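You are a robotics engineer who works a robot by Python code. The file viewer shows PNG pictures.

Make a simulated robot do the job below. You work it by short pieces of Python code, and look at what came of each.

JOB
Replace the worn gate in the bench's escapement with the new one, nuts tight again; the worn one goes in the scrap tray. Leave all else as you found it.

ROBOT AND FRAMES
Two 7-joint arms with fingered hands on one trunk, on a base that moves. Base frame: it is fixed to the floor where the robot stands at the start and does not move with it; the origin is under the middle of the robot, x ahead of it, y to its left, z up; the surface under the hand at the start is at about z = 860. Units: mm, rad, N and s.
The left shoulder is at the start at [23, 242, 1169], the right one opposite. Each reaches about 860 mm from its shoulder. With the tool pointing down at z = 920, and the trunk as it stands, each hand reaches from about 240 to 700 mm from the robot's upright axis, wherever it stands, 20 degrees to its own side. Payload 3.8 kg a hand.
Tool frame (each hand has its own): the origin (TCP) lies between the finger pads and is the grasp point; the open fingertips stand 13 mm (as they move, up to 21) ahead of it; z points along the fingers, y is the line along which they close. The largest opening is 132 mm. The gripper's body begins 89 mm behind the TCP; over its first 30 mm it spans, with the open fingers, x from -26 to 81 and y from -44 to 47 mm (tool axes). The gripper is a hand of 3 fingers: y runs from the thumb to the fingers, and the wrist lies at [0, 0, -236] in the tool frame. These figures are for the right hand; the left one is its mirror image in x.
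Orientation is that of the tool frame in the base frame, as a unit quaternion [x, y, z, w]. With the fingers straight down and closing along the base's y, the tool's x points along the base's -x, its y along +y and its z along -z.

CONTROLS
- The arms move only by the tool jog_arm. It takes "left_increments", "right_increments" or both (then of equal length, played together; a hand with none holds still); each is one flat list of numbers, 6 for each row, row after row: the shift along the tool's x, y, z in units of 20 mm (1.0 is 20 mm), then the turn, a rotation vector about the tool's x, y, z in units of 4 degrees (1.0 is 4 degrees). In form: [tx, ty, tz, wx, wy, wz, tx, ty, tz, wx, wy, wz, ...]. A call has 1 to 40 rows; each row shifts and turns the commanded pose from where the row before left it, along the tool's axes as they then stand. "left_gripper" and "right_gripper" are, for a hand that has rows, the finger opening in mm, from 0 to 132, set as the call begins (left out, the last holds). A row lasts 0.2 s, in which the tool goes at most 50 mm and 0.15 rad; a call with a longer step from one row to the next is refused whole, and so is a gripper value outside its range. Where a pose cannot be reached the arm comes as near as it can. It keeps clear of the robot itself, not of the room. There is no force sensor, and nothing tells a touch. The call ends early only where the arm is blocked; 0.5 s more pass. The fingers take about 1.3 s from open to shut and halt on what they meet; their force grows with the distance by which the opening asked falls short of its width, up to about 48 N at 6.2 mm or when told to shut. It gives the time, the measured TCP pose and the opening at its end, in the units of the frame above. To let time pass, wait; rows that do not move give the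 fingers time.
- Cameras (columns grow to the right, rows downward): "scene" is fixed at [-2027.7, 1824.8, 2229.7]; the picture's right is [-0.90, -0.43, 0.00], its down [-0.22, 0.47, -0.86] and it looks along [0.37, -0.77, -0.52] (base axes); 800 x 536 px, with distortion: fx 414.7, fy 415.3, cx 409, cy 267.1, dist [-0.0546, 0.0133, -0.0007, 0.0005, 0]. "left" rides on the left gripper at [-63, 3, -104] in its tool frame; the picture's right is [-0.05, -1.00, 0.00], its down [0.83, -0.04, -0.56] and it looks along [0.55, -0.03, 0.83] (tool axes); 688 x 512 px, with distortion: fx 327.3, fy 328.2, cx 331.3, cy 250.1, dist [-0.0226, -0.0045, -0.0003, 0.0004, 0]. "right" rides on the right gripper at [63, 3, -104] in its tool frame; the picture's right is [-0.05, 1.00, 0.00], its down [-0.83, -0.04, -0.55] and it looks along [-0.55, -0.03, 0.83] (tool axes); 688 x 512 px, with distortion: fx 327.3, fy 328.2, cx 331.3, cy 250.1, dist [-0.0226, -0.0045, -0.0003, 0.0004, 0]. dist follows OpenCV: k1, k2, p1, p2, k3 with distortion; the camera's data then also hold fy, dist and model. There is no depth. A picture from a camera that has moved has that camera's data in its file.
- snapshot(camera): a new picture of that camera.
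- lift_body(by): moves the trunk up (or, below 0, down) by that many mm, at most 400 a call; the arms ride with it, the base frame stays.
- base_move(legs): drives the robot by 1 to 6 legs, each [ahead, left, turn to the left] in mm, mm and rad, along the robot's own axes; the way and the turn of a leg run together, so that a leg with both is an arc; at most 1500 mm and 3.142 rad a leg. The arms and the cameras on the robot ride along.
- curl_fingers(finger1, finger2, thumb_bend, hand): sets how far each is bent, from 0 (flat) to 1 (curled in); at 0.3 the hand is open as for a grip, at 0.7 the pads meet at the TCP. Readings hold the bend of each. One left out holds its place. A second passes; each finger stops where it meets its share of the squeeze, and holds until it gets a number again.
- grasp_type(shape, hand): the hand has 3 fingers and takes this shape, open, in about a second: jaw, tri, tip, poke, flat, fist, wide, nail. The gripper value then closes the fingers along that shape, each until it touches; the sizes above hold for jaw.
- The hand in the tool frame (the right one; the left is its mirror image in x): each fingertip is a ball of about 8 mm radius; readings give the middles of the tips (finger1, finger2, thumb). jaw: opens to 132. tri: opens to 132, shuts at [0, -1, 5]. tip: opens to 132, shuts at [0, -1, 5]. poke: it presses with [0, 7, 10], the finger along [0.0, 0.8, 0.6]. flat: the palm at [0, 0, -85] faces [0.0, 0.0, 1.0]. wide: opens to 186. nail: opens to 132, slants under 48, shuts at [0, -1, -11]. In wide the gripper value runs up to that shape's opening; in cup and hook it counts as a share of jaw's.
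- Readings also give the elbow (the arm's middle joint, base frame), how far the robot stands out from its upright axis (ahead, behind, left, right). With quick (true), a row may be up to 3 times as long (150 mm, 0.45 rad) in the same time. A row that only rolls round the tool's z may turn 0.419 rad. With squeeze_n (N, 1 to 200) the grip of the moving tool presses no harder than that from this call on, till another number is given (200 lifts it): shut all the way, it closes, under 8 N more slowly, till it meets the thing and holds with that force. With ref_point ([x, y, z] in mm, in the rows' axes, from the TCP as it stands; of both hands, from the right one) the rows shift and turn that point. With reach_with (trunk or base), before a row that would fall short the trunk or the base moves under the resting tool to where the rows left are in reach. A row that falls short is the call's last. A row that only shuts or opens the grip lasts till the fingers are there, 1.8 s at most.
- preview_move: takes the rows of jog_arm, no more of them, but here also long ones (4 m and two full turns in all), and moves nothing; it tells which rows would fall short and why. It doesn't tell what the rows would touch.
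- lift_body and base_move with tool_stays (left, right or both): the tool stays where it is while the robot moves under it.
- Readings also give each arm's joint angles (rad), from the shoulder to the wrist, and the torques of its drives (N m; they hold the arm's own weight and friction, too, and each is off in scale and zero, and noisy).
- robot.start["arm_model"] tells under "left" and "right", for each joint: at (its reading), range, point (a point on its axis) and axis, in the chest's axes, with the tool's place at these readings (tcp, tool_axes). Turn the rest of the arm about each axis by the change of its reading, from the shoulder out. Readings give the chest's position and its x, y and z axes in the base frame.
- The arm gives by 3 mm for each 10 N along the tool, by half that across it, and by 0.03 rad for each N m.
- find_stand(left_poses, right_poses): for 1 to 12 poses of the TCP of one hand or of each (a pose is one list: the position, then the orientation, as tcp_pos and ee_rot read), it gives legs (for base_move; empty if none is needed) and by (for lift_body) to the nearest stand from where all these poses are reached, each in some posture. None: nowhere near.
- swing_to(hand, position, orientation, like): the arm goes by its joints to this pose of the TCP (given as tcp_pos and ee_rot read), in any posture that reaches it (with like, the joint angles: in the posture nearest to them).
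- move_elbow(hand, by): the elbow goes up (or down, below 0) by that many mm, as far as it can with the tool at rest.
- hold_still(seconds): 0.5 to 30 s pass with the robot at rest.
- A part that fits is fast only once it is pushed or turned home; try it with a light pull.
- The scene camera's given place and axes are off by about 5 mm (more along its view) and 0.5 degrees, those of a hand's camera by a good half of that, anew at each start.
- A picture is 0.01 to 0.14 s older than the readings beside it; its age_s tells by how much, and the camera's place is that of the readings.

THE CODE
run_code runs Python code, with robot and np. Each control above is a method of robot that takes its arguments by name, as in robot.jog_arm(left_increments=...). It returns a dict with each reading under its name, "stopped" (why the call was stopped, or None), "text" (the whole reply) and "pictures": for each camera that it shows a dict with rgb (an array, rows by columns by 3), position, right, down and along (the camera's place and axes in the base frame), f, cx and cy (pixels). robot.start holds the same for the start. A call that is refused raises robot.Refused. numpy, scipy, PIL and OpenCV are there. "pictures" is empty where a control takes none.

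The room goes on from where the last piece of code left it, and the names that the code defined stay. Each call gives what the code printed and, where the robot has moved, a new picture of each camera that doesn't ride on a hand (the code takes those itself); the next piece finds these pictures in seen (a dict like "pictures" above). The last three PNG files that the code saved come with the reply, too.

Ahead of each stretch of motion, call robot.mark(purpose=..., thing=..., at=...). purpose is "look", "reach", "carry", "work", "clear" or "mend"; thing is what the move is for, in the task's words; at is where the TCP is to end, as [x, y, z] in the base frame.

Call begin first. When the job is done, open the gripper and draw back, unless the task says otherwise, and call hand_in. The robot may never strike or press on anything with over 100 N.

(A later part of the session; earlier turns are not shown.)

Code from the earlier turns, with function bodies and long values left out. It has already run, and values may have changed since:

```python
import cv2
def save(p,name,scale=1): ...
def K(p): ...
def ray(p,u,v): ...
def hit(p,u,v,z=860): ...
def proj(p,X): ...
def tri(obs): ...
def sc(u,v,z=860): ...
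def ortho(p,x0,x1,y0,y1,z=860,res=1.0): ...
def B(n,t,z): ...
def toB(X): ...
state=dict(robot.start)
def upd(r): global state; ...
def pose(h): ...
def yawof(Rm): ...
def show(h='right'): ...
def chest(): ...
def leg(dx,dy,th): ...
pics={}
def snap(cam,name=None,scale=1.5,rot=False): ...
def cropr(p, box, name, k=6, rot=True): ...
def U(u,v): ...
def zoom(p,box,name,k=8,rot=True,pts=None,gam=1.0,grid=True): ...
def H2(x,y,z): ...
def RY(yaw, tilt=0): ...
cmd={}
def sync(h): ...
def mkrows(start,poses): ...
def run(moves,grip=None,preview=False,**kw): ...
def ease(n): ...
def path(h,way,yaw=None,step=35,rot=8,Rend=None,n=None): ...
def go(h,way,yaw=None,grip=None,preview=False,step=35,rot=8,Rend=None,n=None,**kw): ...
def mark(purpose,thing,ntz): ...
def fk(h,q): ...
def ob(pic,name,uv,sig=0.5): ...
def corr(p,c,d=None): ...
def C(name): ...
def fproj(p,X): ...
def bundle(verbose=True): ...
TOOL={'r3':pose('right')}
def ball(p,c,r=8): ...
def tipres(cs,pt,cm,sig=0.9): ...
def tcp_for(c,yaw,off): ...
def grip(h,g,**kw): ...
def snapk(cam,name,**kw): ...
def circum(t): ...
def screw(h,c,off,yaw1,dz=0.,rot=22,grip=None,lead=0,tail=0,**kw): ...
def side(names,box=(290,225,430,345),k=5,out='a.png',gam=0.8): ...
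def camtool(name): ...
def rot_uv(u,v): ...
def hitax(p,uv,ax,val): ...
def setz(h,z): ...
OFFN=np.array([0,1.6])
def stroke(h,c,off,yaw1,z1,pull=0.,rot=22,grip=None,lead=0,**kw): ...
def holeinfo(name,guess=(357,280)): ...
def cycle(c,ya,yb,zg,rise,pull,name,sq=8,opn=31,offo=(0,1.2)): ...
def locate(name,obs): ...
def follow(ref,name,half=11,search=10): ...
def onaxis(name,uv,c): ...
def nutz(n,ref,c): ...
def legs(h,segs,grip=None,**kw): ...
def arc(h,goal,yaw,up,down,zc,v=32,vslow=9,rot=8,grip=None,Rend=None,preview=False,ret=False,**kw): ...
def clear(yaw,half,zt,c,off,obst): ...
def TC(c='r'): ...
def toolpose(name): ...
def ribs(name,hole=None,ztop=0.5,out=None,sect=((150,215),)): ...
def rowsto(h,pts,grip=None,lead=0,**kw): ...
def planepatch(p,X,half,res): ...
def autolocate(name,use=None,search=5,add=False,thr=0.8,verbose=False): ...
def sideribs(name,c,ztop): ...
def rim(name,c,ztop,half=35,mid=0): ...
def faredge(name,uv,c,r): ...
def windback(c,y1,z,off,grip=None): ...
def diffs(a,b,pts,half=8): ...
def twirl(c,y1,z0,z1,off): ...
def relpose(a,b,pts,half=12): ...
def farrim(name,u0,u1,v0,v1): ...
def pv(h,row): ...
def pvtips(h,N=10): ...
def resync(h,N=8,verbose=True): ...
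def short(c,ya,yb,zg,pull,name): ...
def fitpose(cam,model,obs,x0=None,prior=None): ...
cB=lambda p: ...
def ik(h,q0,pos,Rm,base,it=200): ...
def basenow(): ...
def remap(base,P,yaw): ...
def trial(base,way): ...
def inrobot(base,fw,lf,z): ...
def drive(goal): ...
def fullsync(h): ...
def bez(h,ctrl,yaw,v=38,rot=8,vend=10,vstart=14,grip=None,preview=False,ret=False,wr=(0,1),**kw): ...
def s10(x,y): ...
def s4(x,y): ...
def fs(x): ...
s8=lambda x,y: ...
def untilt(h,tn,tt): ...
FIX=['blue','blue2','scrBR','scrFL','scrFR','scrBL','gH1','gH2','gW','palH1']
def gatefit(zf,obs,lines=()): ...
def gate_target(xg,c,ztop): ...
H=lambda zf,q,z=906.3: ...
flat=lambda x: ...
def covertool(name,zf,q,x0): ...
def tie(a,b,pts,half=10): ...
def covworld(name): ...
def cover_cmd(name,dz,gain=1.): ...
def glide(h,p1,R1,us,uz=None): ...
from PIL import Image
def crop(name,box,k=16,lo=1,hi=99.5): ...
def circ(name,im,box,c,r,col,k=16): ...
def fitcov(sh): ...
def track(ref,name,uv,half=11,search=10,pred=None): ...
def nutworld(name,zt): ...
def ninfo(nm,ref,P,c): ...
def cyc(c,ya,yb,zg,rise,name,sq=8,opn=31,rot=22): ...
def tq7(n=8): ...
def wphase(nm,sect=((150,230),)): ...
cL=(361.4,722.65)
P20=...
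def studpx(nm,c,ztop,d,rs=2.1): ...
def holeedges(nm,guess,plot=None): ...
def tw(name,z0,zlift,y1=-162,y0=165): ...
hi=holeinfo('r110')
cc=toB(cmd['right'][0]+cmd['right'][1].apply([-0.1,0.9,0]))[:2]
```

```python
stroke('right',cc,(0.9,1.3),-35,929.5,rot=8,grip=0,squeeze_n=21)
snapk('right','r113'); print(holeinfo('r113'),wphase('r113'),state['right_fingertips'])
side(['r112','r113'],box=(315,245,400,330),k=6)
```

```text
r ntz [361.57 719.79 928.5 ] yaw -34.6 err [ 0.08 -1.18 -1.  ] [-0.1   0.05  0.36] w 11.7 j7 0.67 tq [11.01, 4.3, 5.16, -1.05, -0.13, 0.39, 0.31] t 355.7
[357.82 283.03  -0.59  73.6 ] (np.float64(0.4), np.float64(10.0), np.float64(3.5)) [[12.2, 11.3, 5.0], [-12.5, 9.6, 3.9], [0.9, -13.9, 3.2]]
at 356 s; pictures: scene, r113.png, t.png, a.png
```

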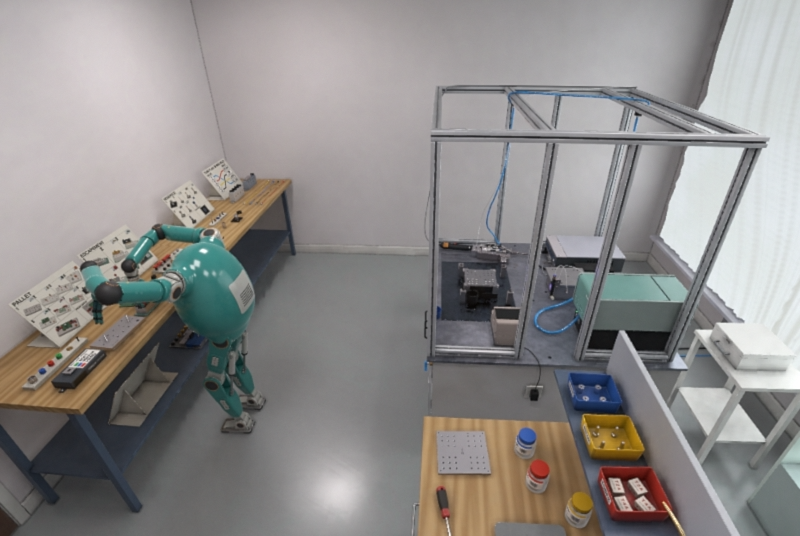

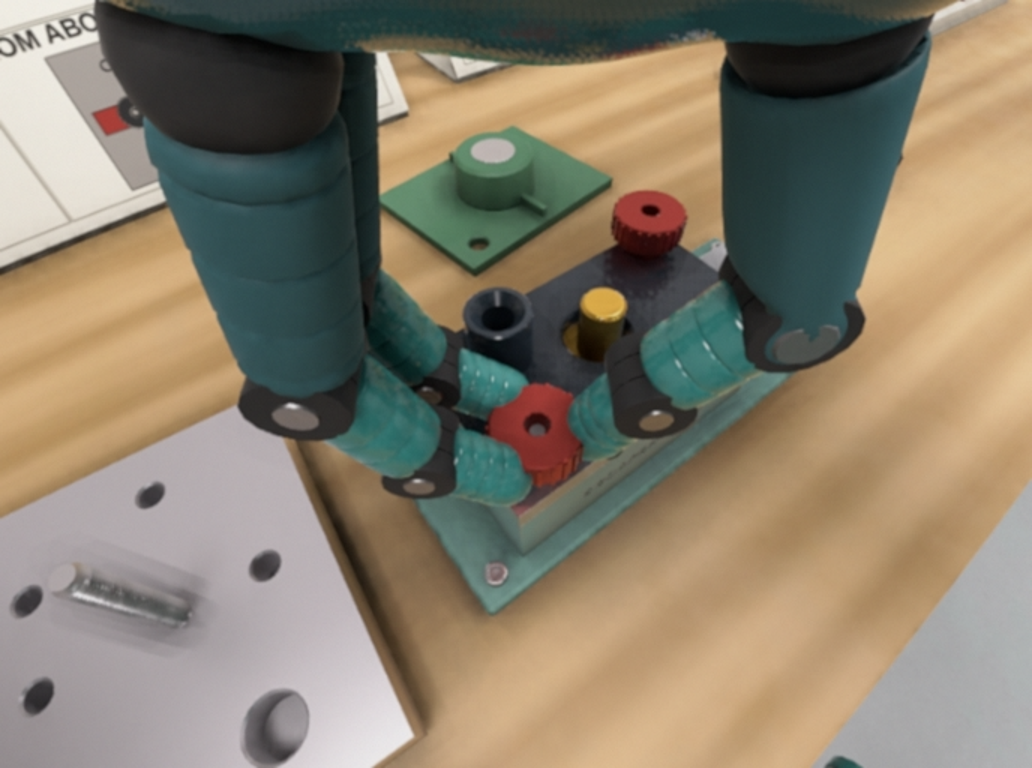

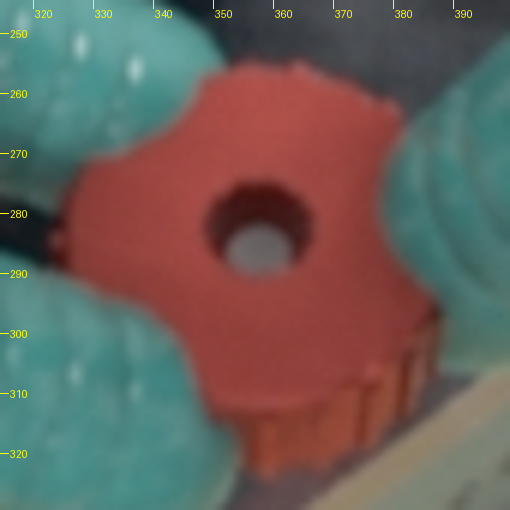

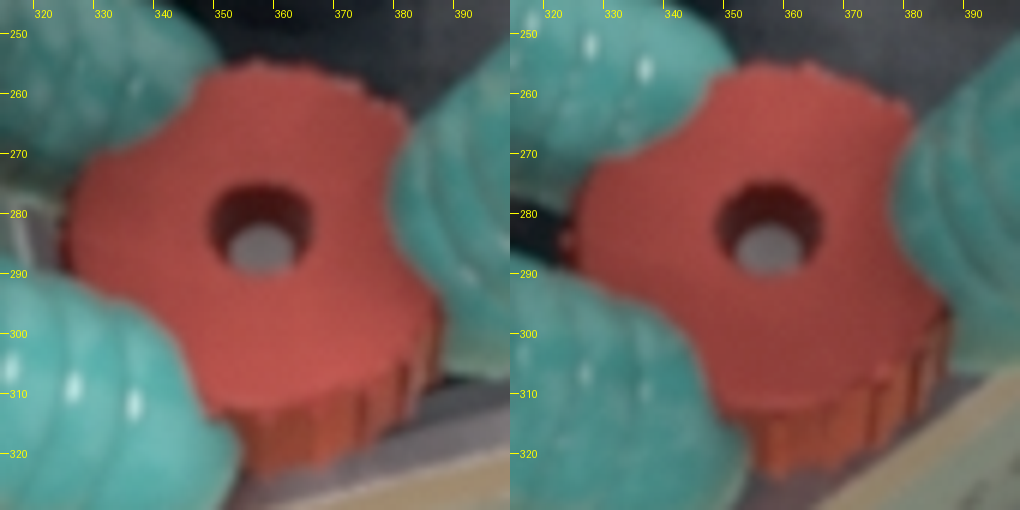

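```python
stroke('right',cc,(0.9,1.3),-41,929.5,rot=4)
snapk('right','r114'); print(holeinfo('r114'),wphase('r114'),state['right_fingertips'])
mark('clear','thumb nut',(360,721,955))
grip('right',28,squeeze_n=12)
snapk('right','r115'); print(holeinfo('r115'),wphase('r115'),state['right_fingertips'])
side(['r17','r115'],box=(315,245,400,330),k=6)
```

```text
r ntz [359.9 721.6 928.2] yaw -40.4 err [-1.42  0.62 -1.3 ] [0.06 0.1  0.55] w 12.0 j7 0.775 tq [10.26, 6.26, 4.51, -1.4, -0.5, 0.13, 0.08] t 356.4
[357.37 280.    -0.44  75.13] (np.float64(9.9), np.float64(9.7), np.float64(4.4)) [[12.5, 9.8, 3.8], [-12.1, 11.5, 4.0], [0.9, -13.9, 3.2]]
r ntz [361.21 721.1  927.5 ] yaw -40.7 err [-0.11  0.12 -2.  ] [-0.1   0.06  0.33] w 30.3 j7 0.773 tq [9.96, 4.78, 4.2, -0.68, 0.02, -0.01, -0.05] t 357.6
[359.59 282.86  -0.42  82.19] (np.float64(9.4), np.float64(9.9), np.float64(2.9)) [[11.9, 23.1, 5.8], [-11.7, 20.9, 4.7], [-0.3, -24.0, 3.9]]
at 358 s; pictures: scene, r115.png, t.png, a.png
```

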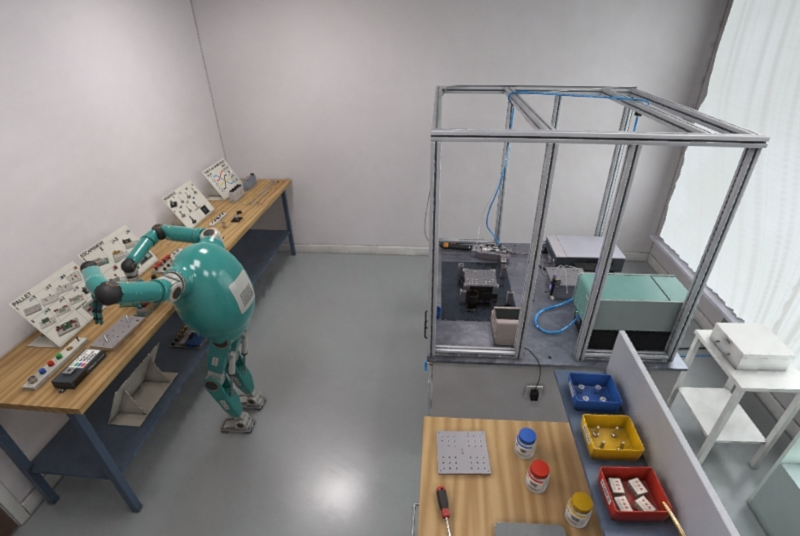

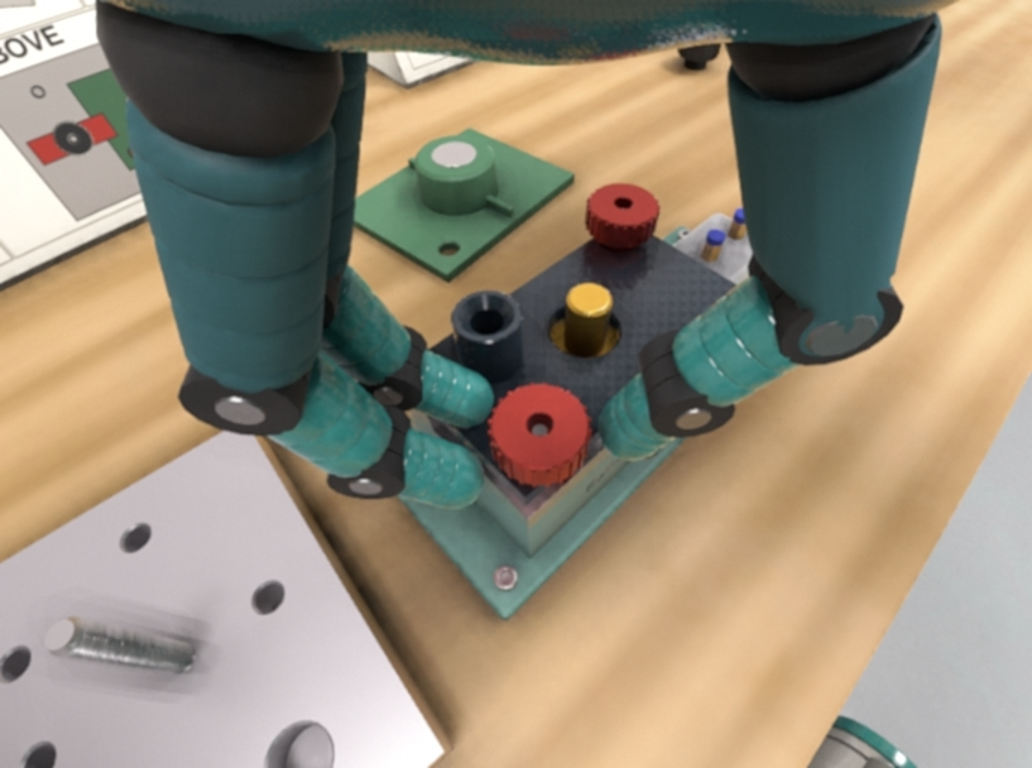

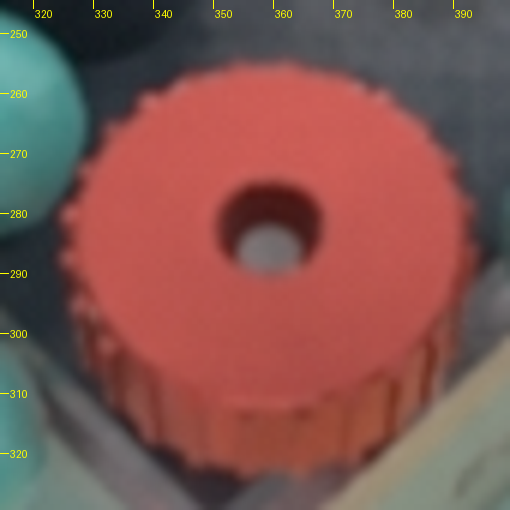

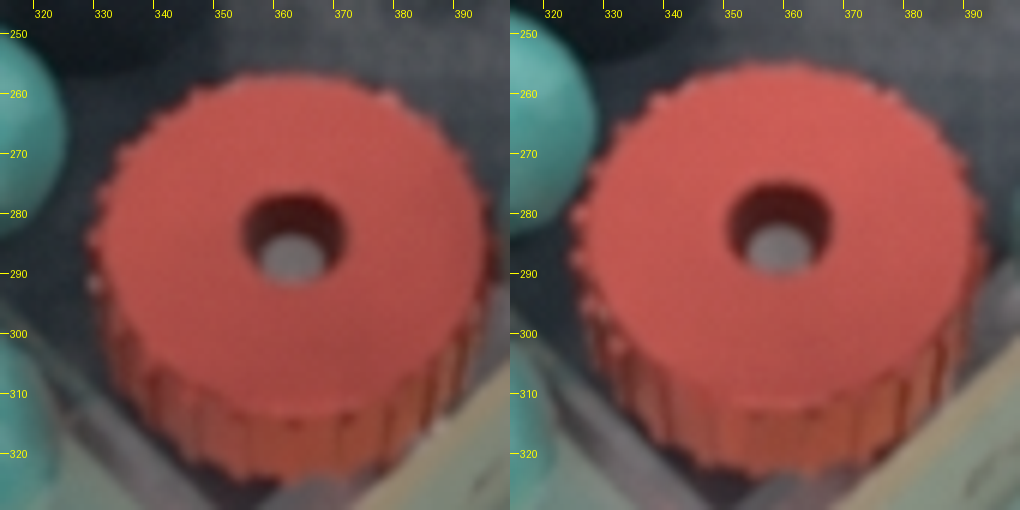

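```python
def prof(nm):
    hi=holeinfo(nm); im=pics[nm]['rgb'][::-1,::-1].astype(np.float32); lin=(im/255)**2.2
    vs=np.arange(-14,14,.05); X,Y=np.meshgrid(hi[0]-.3+np.arange(-1.5,1.6,.25),hi[1]+vs); s=cv2.remap(im,X.astype(np.float32),Y.astype(np.float32),cv2.INTER_LANCZOS4).mean(1)
    L=s@np.array([.3,.59,.11],np.float32); Cr=s[:,0]-L
    m=lambda A,a,b: A[(vs>a)&(vs<b)].mean()
    def cross(A,a,b,lo,hi_): 
        k=(vs>a)&(vs<b); return a+((A[k]-hi_)/(lo-hi_)).mean()*(b-a)
    top=cross(L,-10.5,-4.5,m(L,-13,-10.5),m(L,-4.5,-3))
    st=cross(L,-3,2.6,m(L,-4.5,-3),m(L,2.6,4.5))
    return round(top,2),round(st,2),round(st-top,2),round(m(L,2.6,4.5))
for nm in('r17','r18','r19','r20','r107','r109','r110','r111','r112','r113','r114','r115','r4','r5','r81','r82','r83','r87','r88','r89','r93'):
    try: print(nm,round(yawof(TOOL[nm][1])),holeinfo(nm),prof(nm))
    except Exception as e: print(nm,e)
rep=[]
for i in range(5):
    pics['rx']=robot.snapshot(camera='right')['pictures']['right']; rep.append((holeinfo('rx')[2],prof('rx')[2]))
print(rep)
```

```text
r17 -41 [363.51 284.41  -0.47  74.01] (np.float32(-7.6), np.float32(-0.33), np.float32(7.28), 87)
r18 -41 [360.45 281.96  -0.27  69.58] (np.float32(-7.67), np.float32(-0.2), np.float32(7.47), 79)
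r19 -35 [359.59 281.25  -0.19  62.77] (np.float32(-7.46), np.float32(-0.04), np.float32(7.42), 76)
r20 36 [361.2  282.14   0.05  57.89] (np.float32(-7.53), np.float32(0.08), np.float32(7.61), 70)
r107 33 [357.87 280.89  -0.33  56.96] (np.float32(-7.57), np.float32(-0.22), np.float32(7.34), 68)
r109 11 [358.88 285.17  -0.23  76.59] (np.float32(-7.73), np.float32(-0.2), np.float32(7.53), 91)
r110 31 [359.54 281.2   -0.13  57.67] (np.float32(-7.54), np.float32(-0.07), np.float32(7.47), 67)
r111 9 [358.31 282.83  -0.39  63.11] (np.float32(-7.85), np.float32(-0.2), np.float32(7.65), 75)
r112 -13 [358.06 282.74  -0.43  72.74] (np.float32(-7.52), np.float32(-0.22), np.float32(7.3), 84)
r113 -35 [357.82 283.03  -0.59  73.6 ] (np.float32(-8.14), np.float32(-0.48), np.float32(7.66), 81)
r114 -40 [357.37 280.    -0.44  75.13] (np.float32(-7.92), np.float32(-0.33), np.float32(7.59), 87)
r115 -41 [359.59 282.86  -0.42  82.19] (np.float32(-7.88), np.float32(-0.34), np.float32(7.55), 93)
r4 -170 [358.44 279.78  -0.1   95.69] (np.float32(-7.86), np.float32(-0.01), np.float32(7.85), 104)
r5 -170 [361.07 281.1   -0.28 100.55] (np.float32(-7.86), np.float32(-0.12), np.float32(7.74), 110)
r81 -170 [359.07 279.7    0.48  83.89] (np.float32(-7.9), np.float32(0.49), np.float32(8.39), 92)
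r82 10 [355.89 279.91   0.15  57.61] (np.float32(-8.17), np.float32(0.25), np.float32(8.42), 73)
r83 -42 [356.56 281.3    0.14  55.37] (np.float32(-7.74), np.float32(0.15), np.float32(7.89), 69)
r87 -170 [356.34 278.24  -0.55 102.52] (np.float32(-8.02), np.float32(-0.56), np.float32(7.46), 109)
r88 -170 [358.86 281.36  -0.3   91.17] (np.float32(-7.99), np.float32(-0.17), np.float32(7.81), 98)
r89 -90 [358.23 282.42  -0.23 169.92] (np.float32(-7.86), np.float32(-0.05), np.float32(7.81), 177)
r93 -127 [358.12 283.59  -0.65 225.81] (np.float32(-8.74), np.float32(-0.6), np.float32(8.14), 248)
[(np.float64(-0.44), np.float32(7.49)), (np.float64(-0.44), np.float32(7.54)), (np.float64(-0.43), np.float32(7.56)), (np.float64(-0.44), np.float32(7.49)), (np.float64(-0.3), np.float32(7.51))]
at 358 s; pictures: none, as the robot has not moved
```

```python
mark('clear','thumb nut',(330,665,1030))
p0_,R0_=cmd['right']
run({'right':[(p0_+[0,0,dz],R0_) for dz in(6,18,34)]})
arc('right',(330,665,1030),0,5,0,1020,v=35,vslow=18,grip=100)
snapk('right','r116')
p=robot.snapshot(camera='left')['pictures']['left']; Image.fromarray(p['rgb']).save('a.png')
```

```text
r ntz [363.25 719.15 964.6 ] yaw -40.7 err [ 1.93 -1.83  1.1 ] [0.   0.   0.33] w 30.3 j7 0.759 tq [10.16, 5.22, 4.17, -1.32, 0.04, -0.06, -0.07] t 358.6
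rows 6
r ntz [ 330.96  663.27 1029.4 ] yaw 0.3 err [ 0.96 -1.73 -0.6 ] [0.15 0.2  0.34] w 96.7 j7 0.094 tq [9.57, 4.03, 3.74, -1.89, 0.07, -0.07, -0.03] t 360.2
at 360 s; pictures: scene, r116.png, a.png
```

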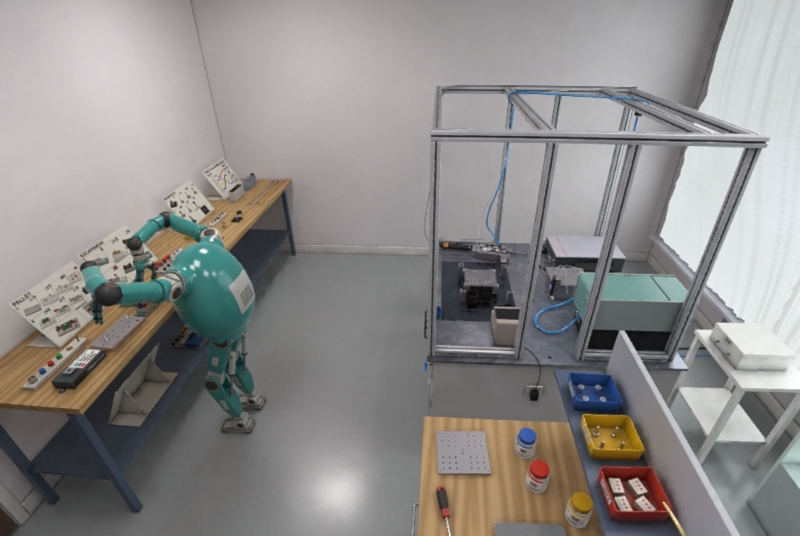

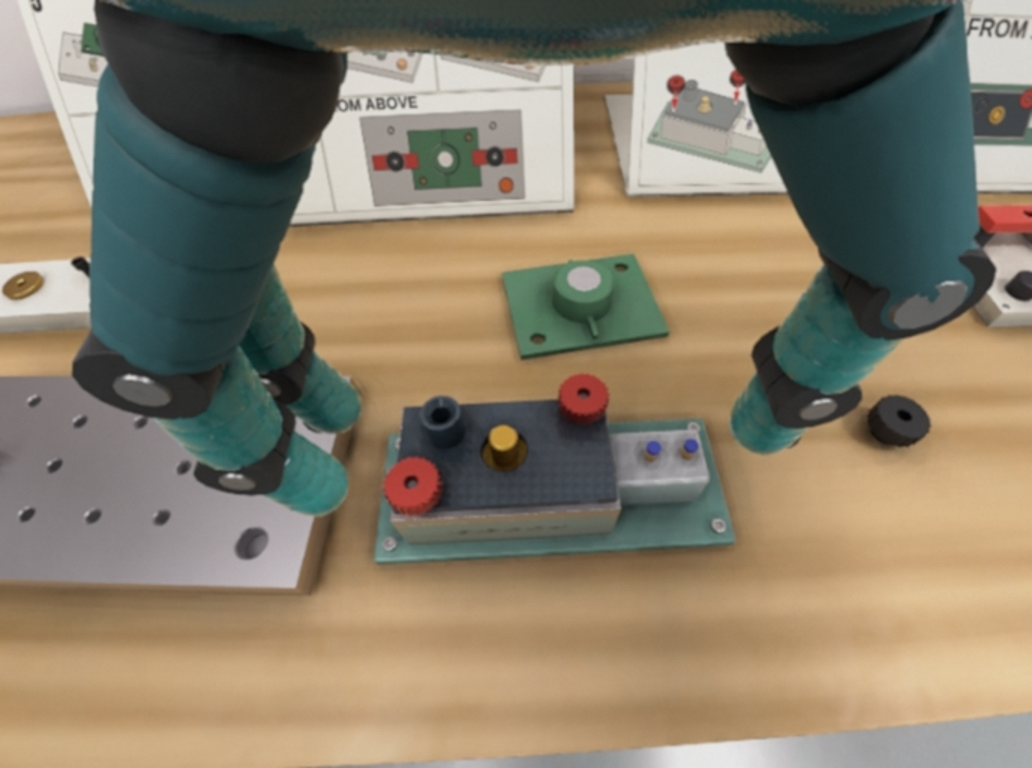

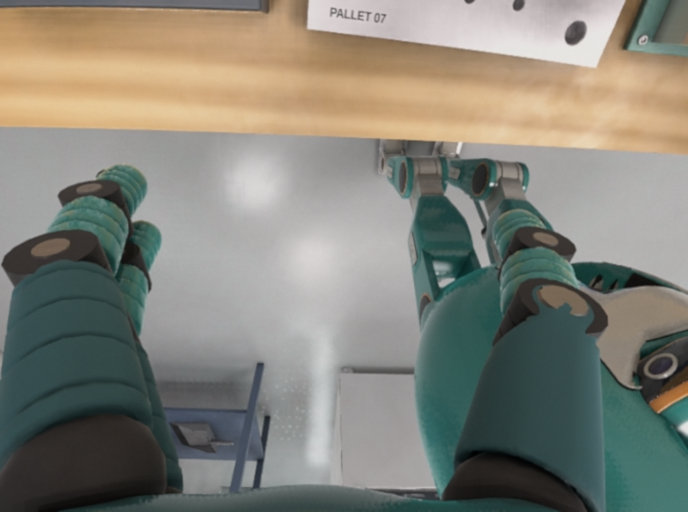

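```python
def big(n): return np.array(Image.fromarray(pics[n]['rgb'][::-1,::-1]))
Image.fromarray(np.vstack([np.hstack([big('r1'),big('r2')]),np.hstack([big('r3'),big('r116')])])).save('a.png')
Image.fromarray(np.vstack([np.hstack([big(n) for n in('r50','r51','r52')]),np.hstack([big(n) for n in('r53','r54','r55')])])).save('b.png')
s0=robot.start['pictures']['scene']['rgb']; s1=robot.snapshot(camera='scene')['pictures']['scene']['rgb']
Image.fromarray(np.hstack([cv2.resize(s[140:440,0:320],None,fx=2.4,fy=2.4,interpolation=cv2.INTER_CUBIC) for s in(s0,s1)])).save('c.png')
```

```text
at 360 s; pictures: a.png, c.png
```

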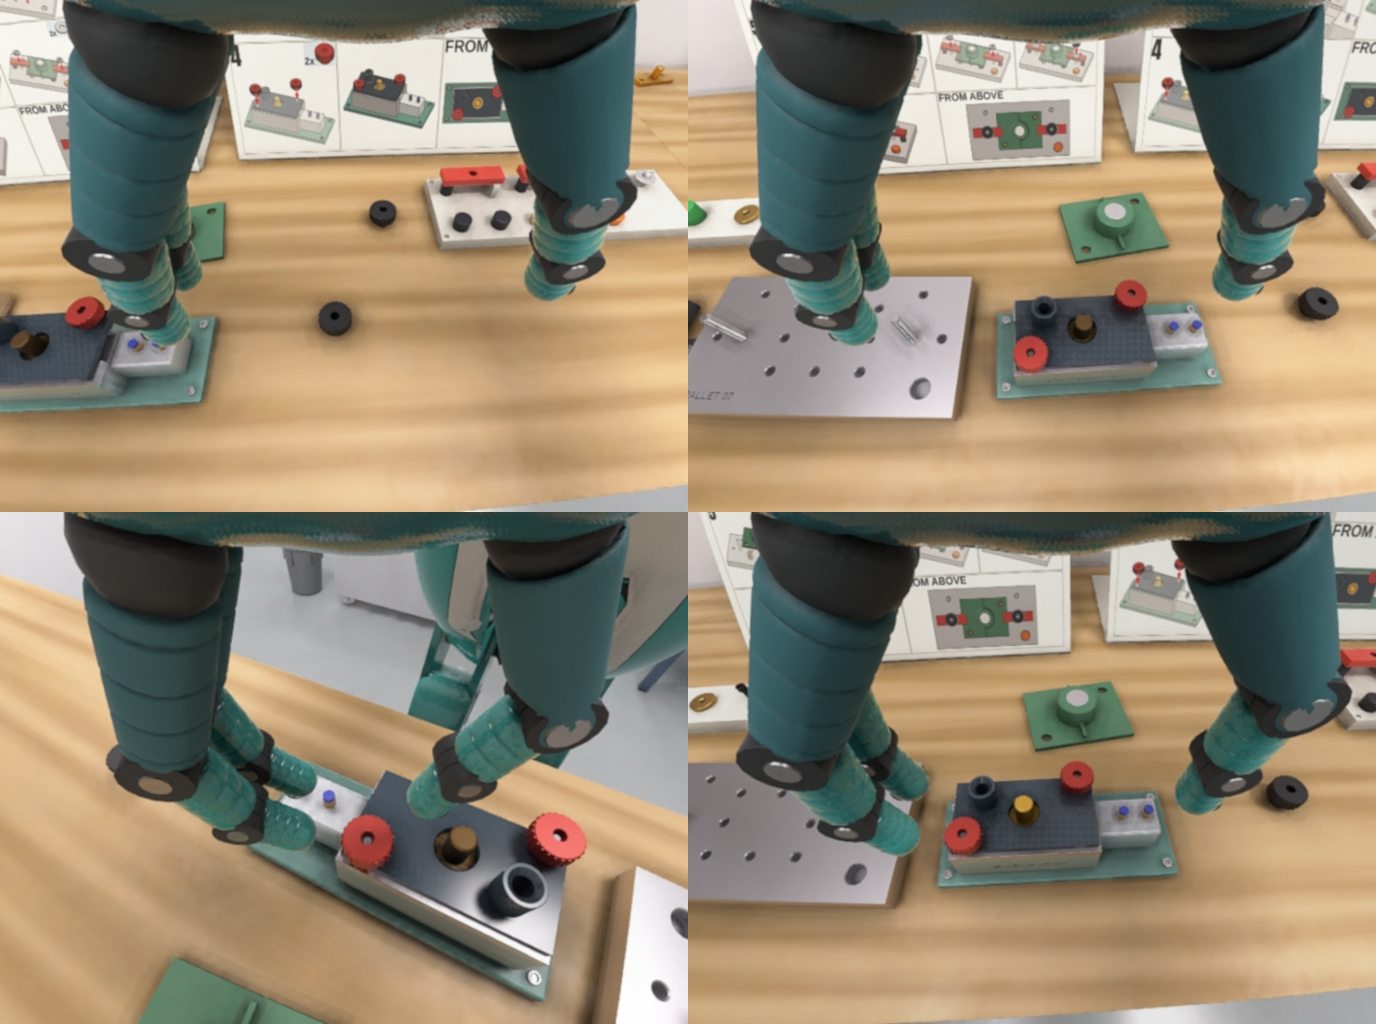

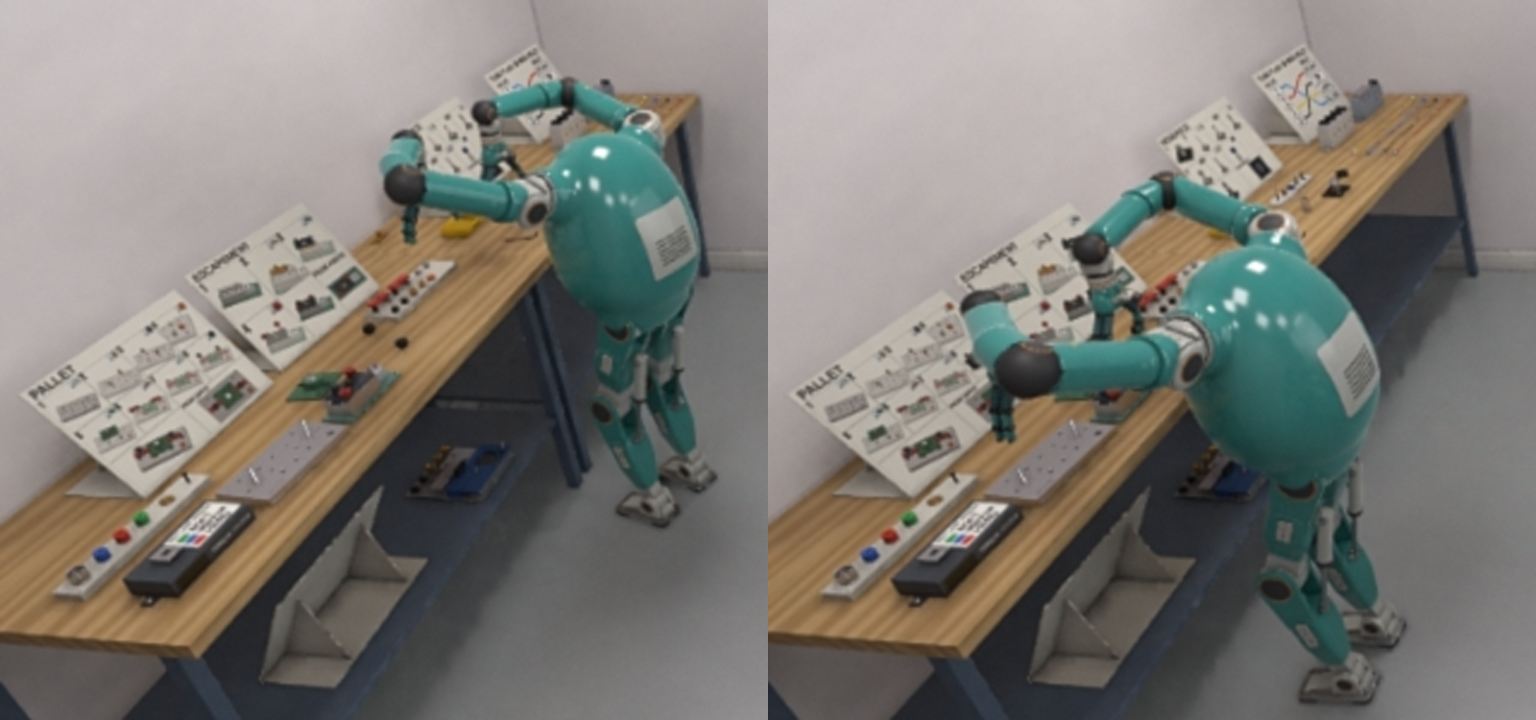

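```python
Image.fromarray(np.vstack([np.hstack([big(n) for n in('r51','r52')]),np.hstack([big(n) for n in('r53','r54')])])).save('d.png')
```

```text
at 360 s; pictures: d.png
```

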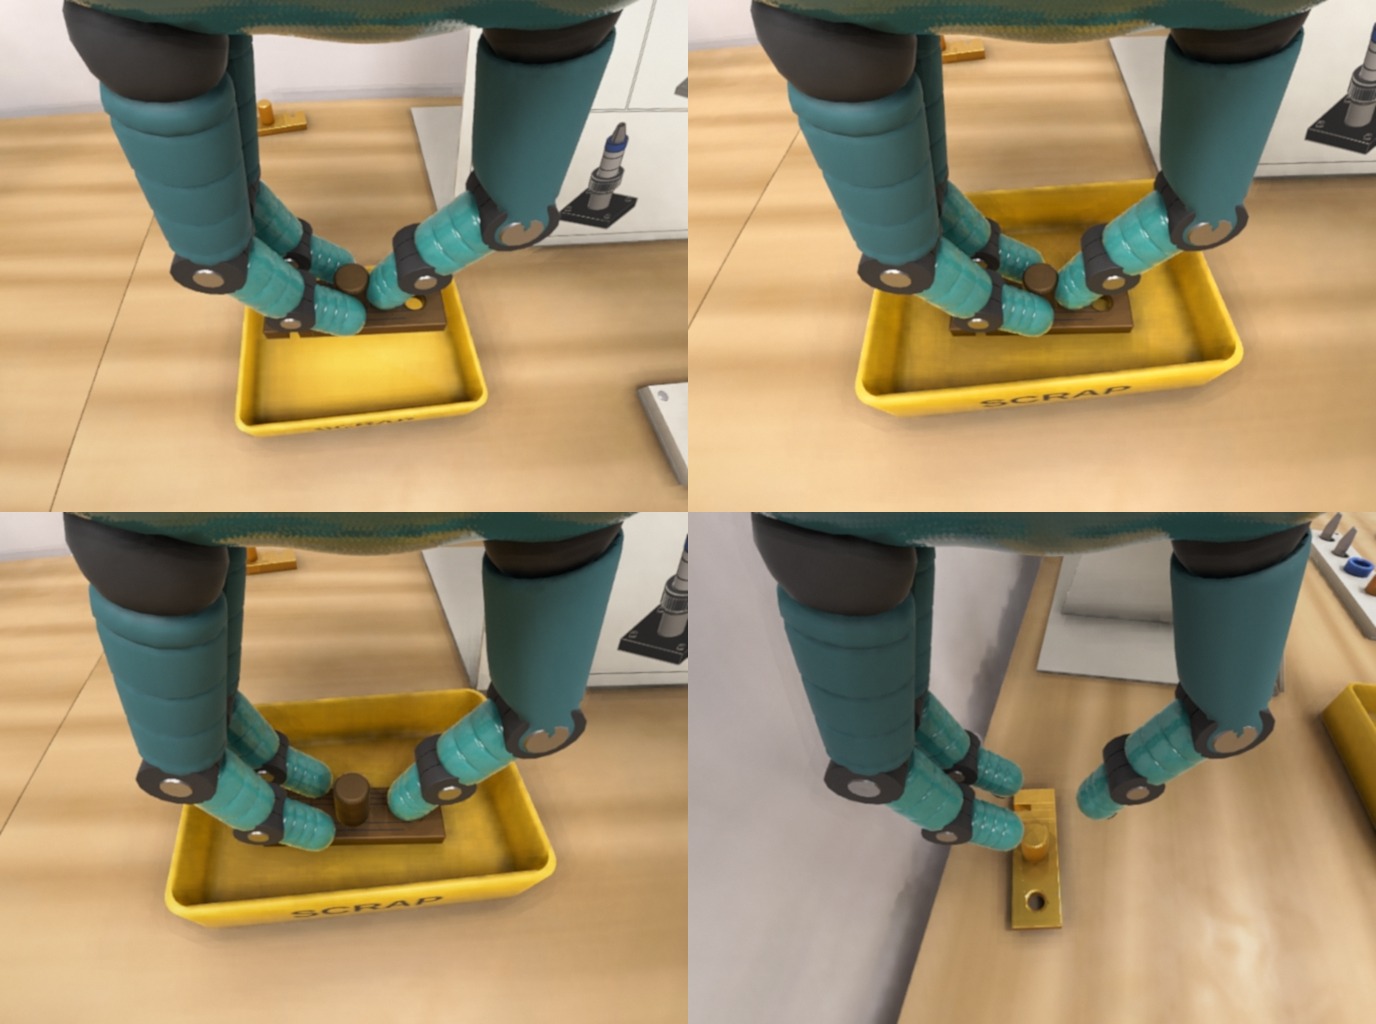

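Request:
hand_in()

```text
Handed in.
```

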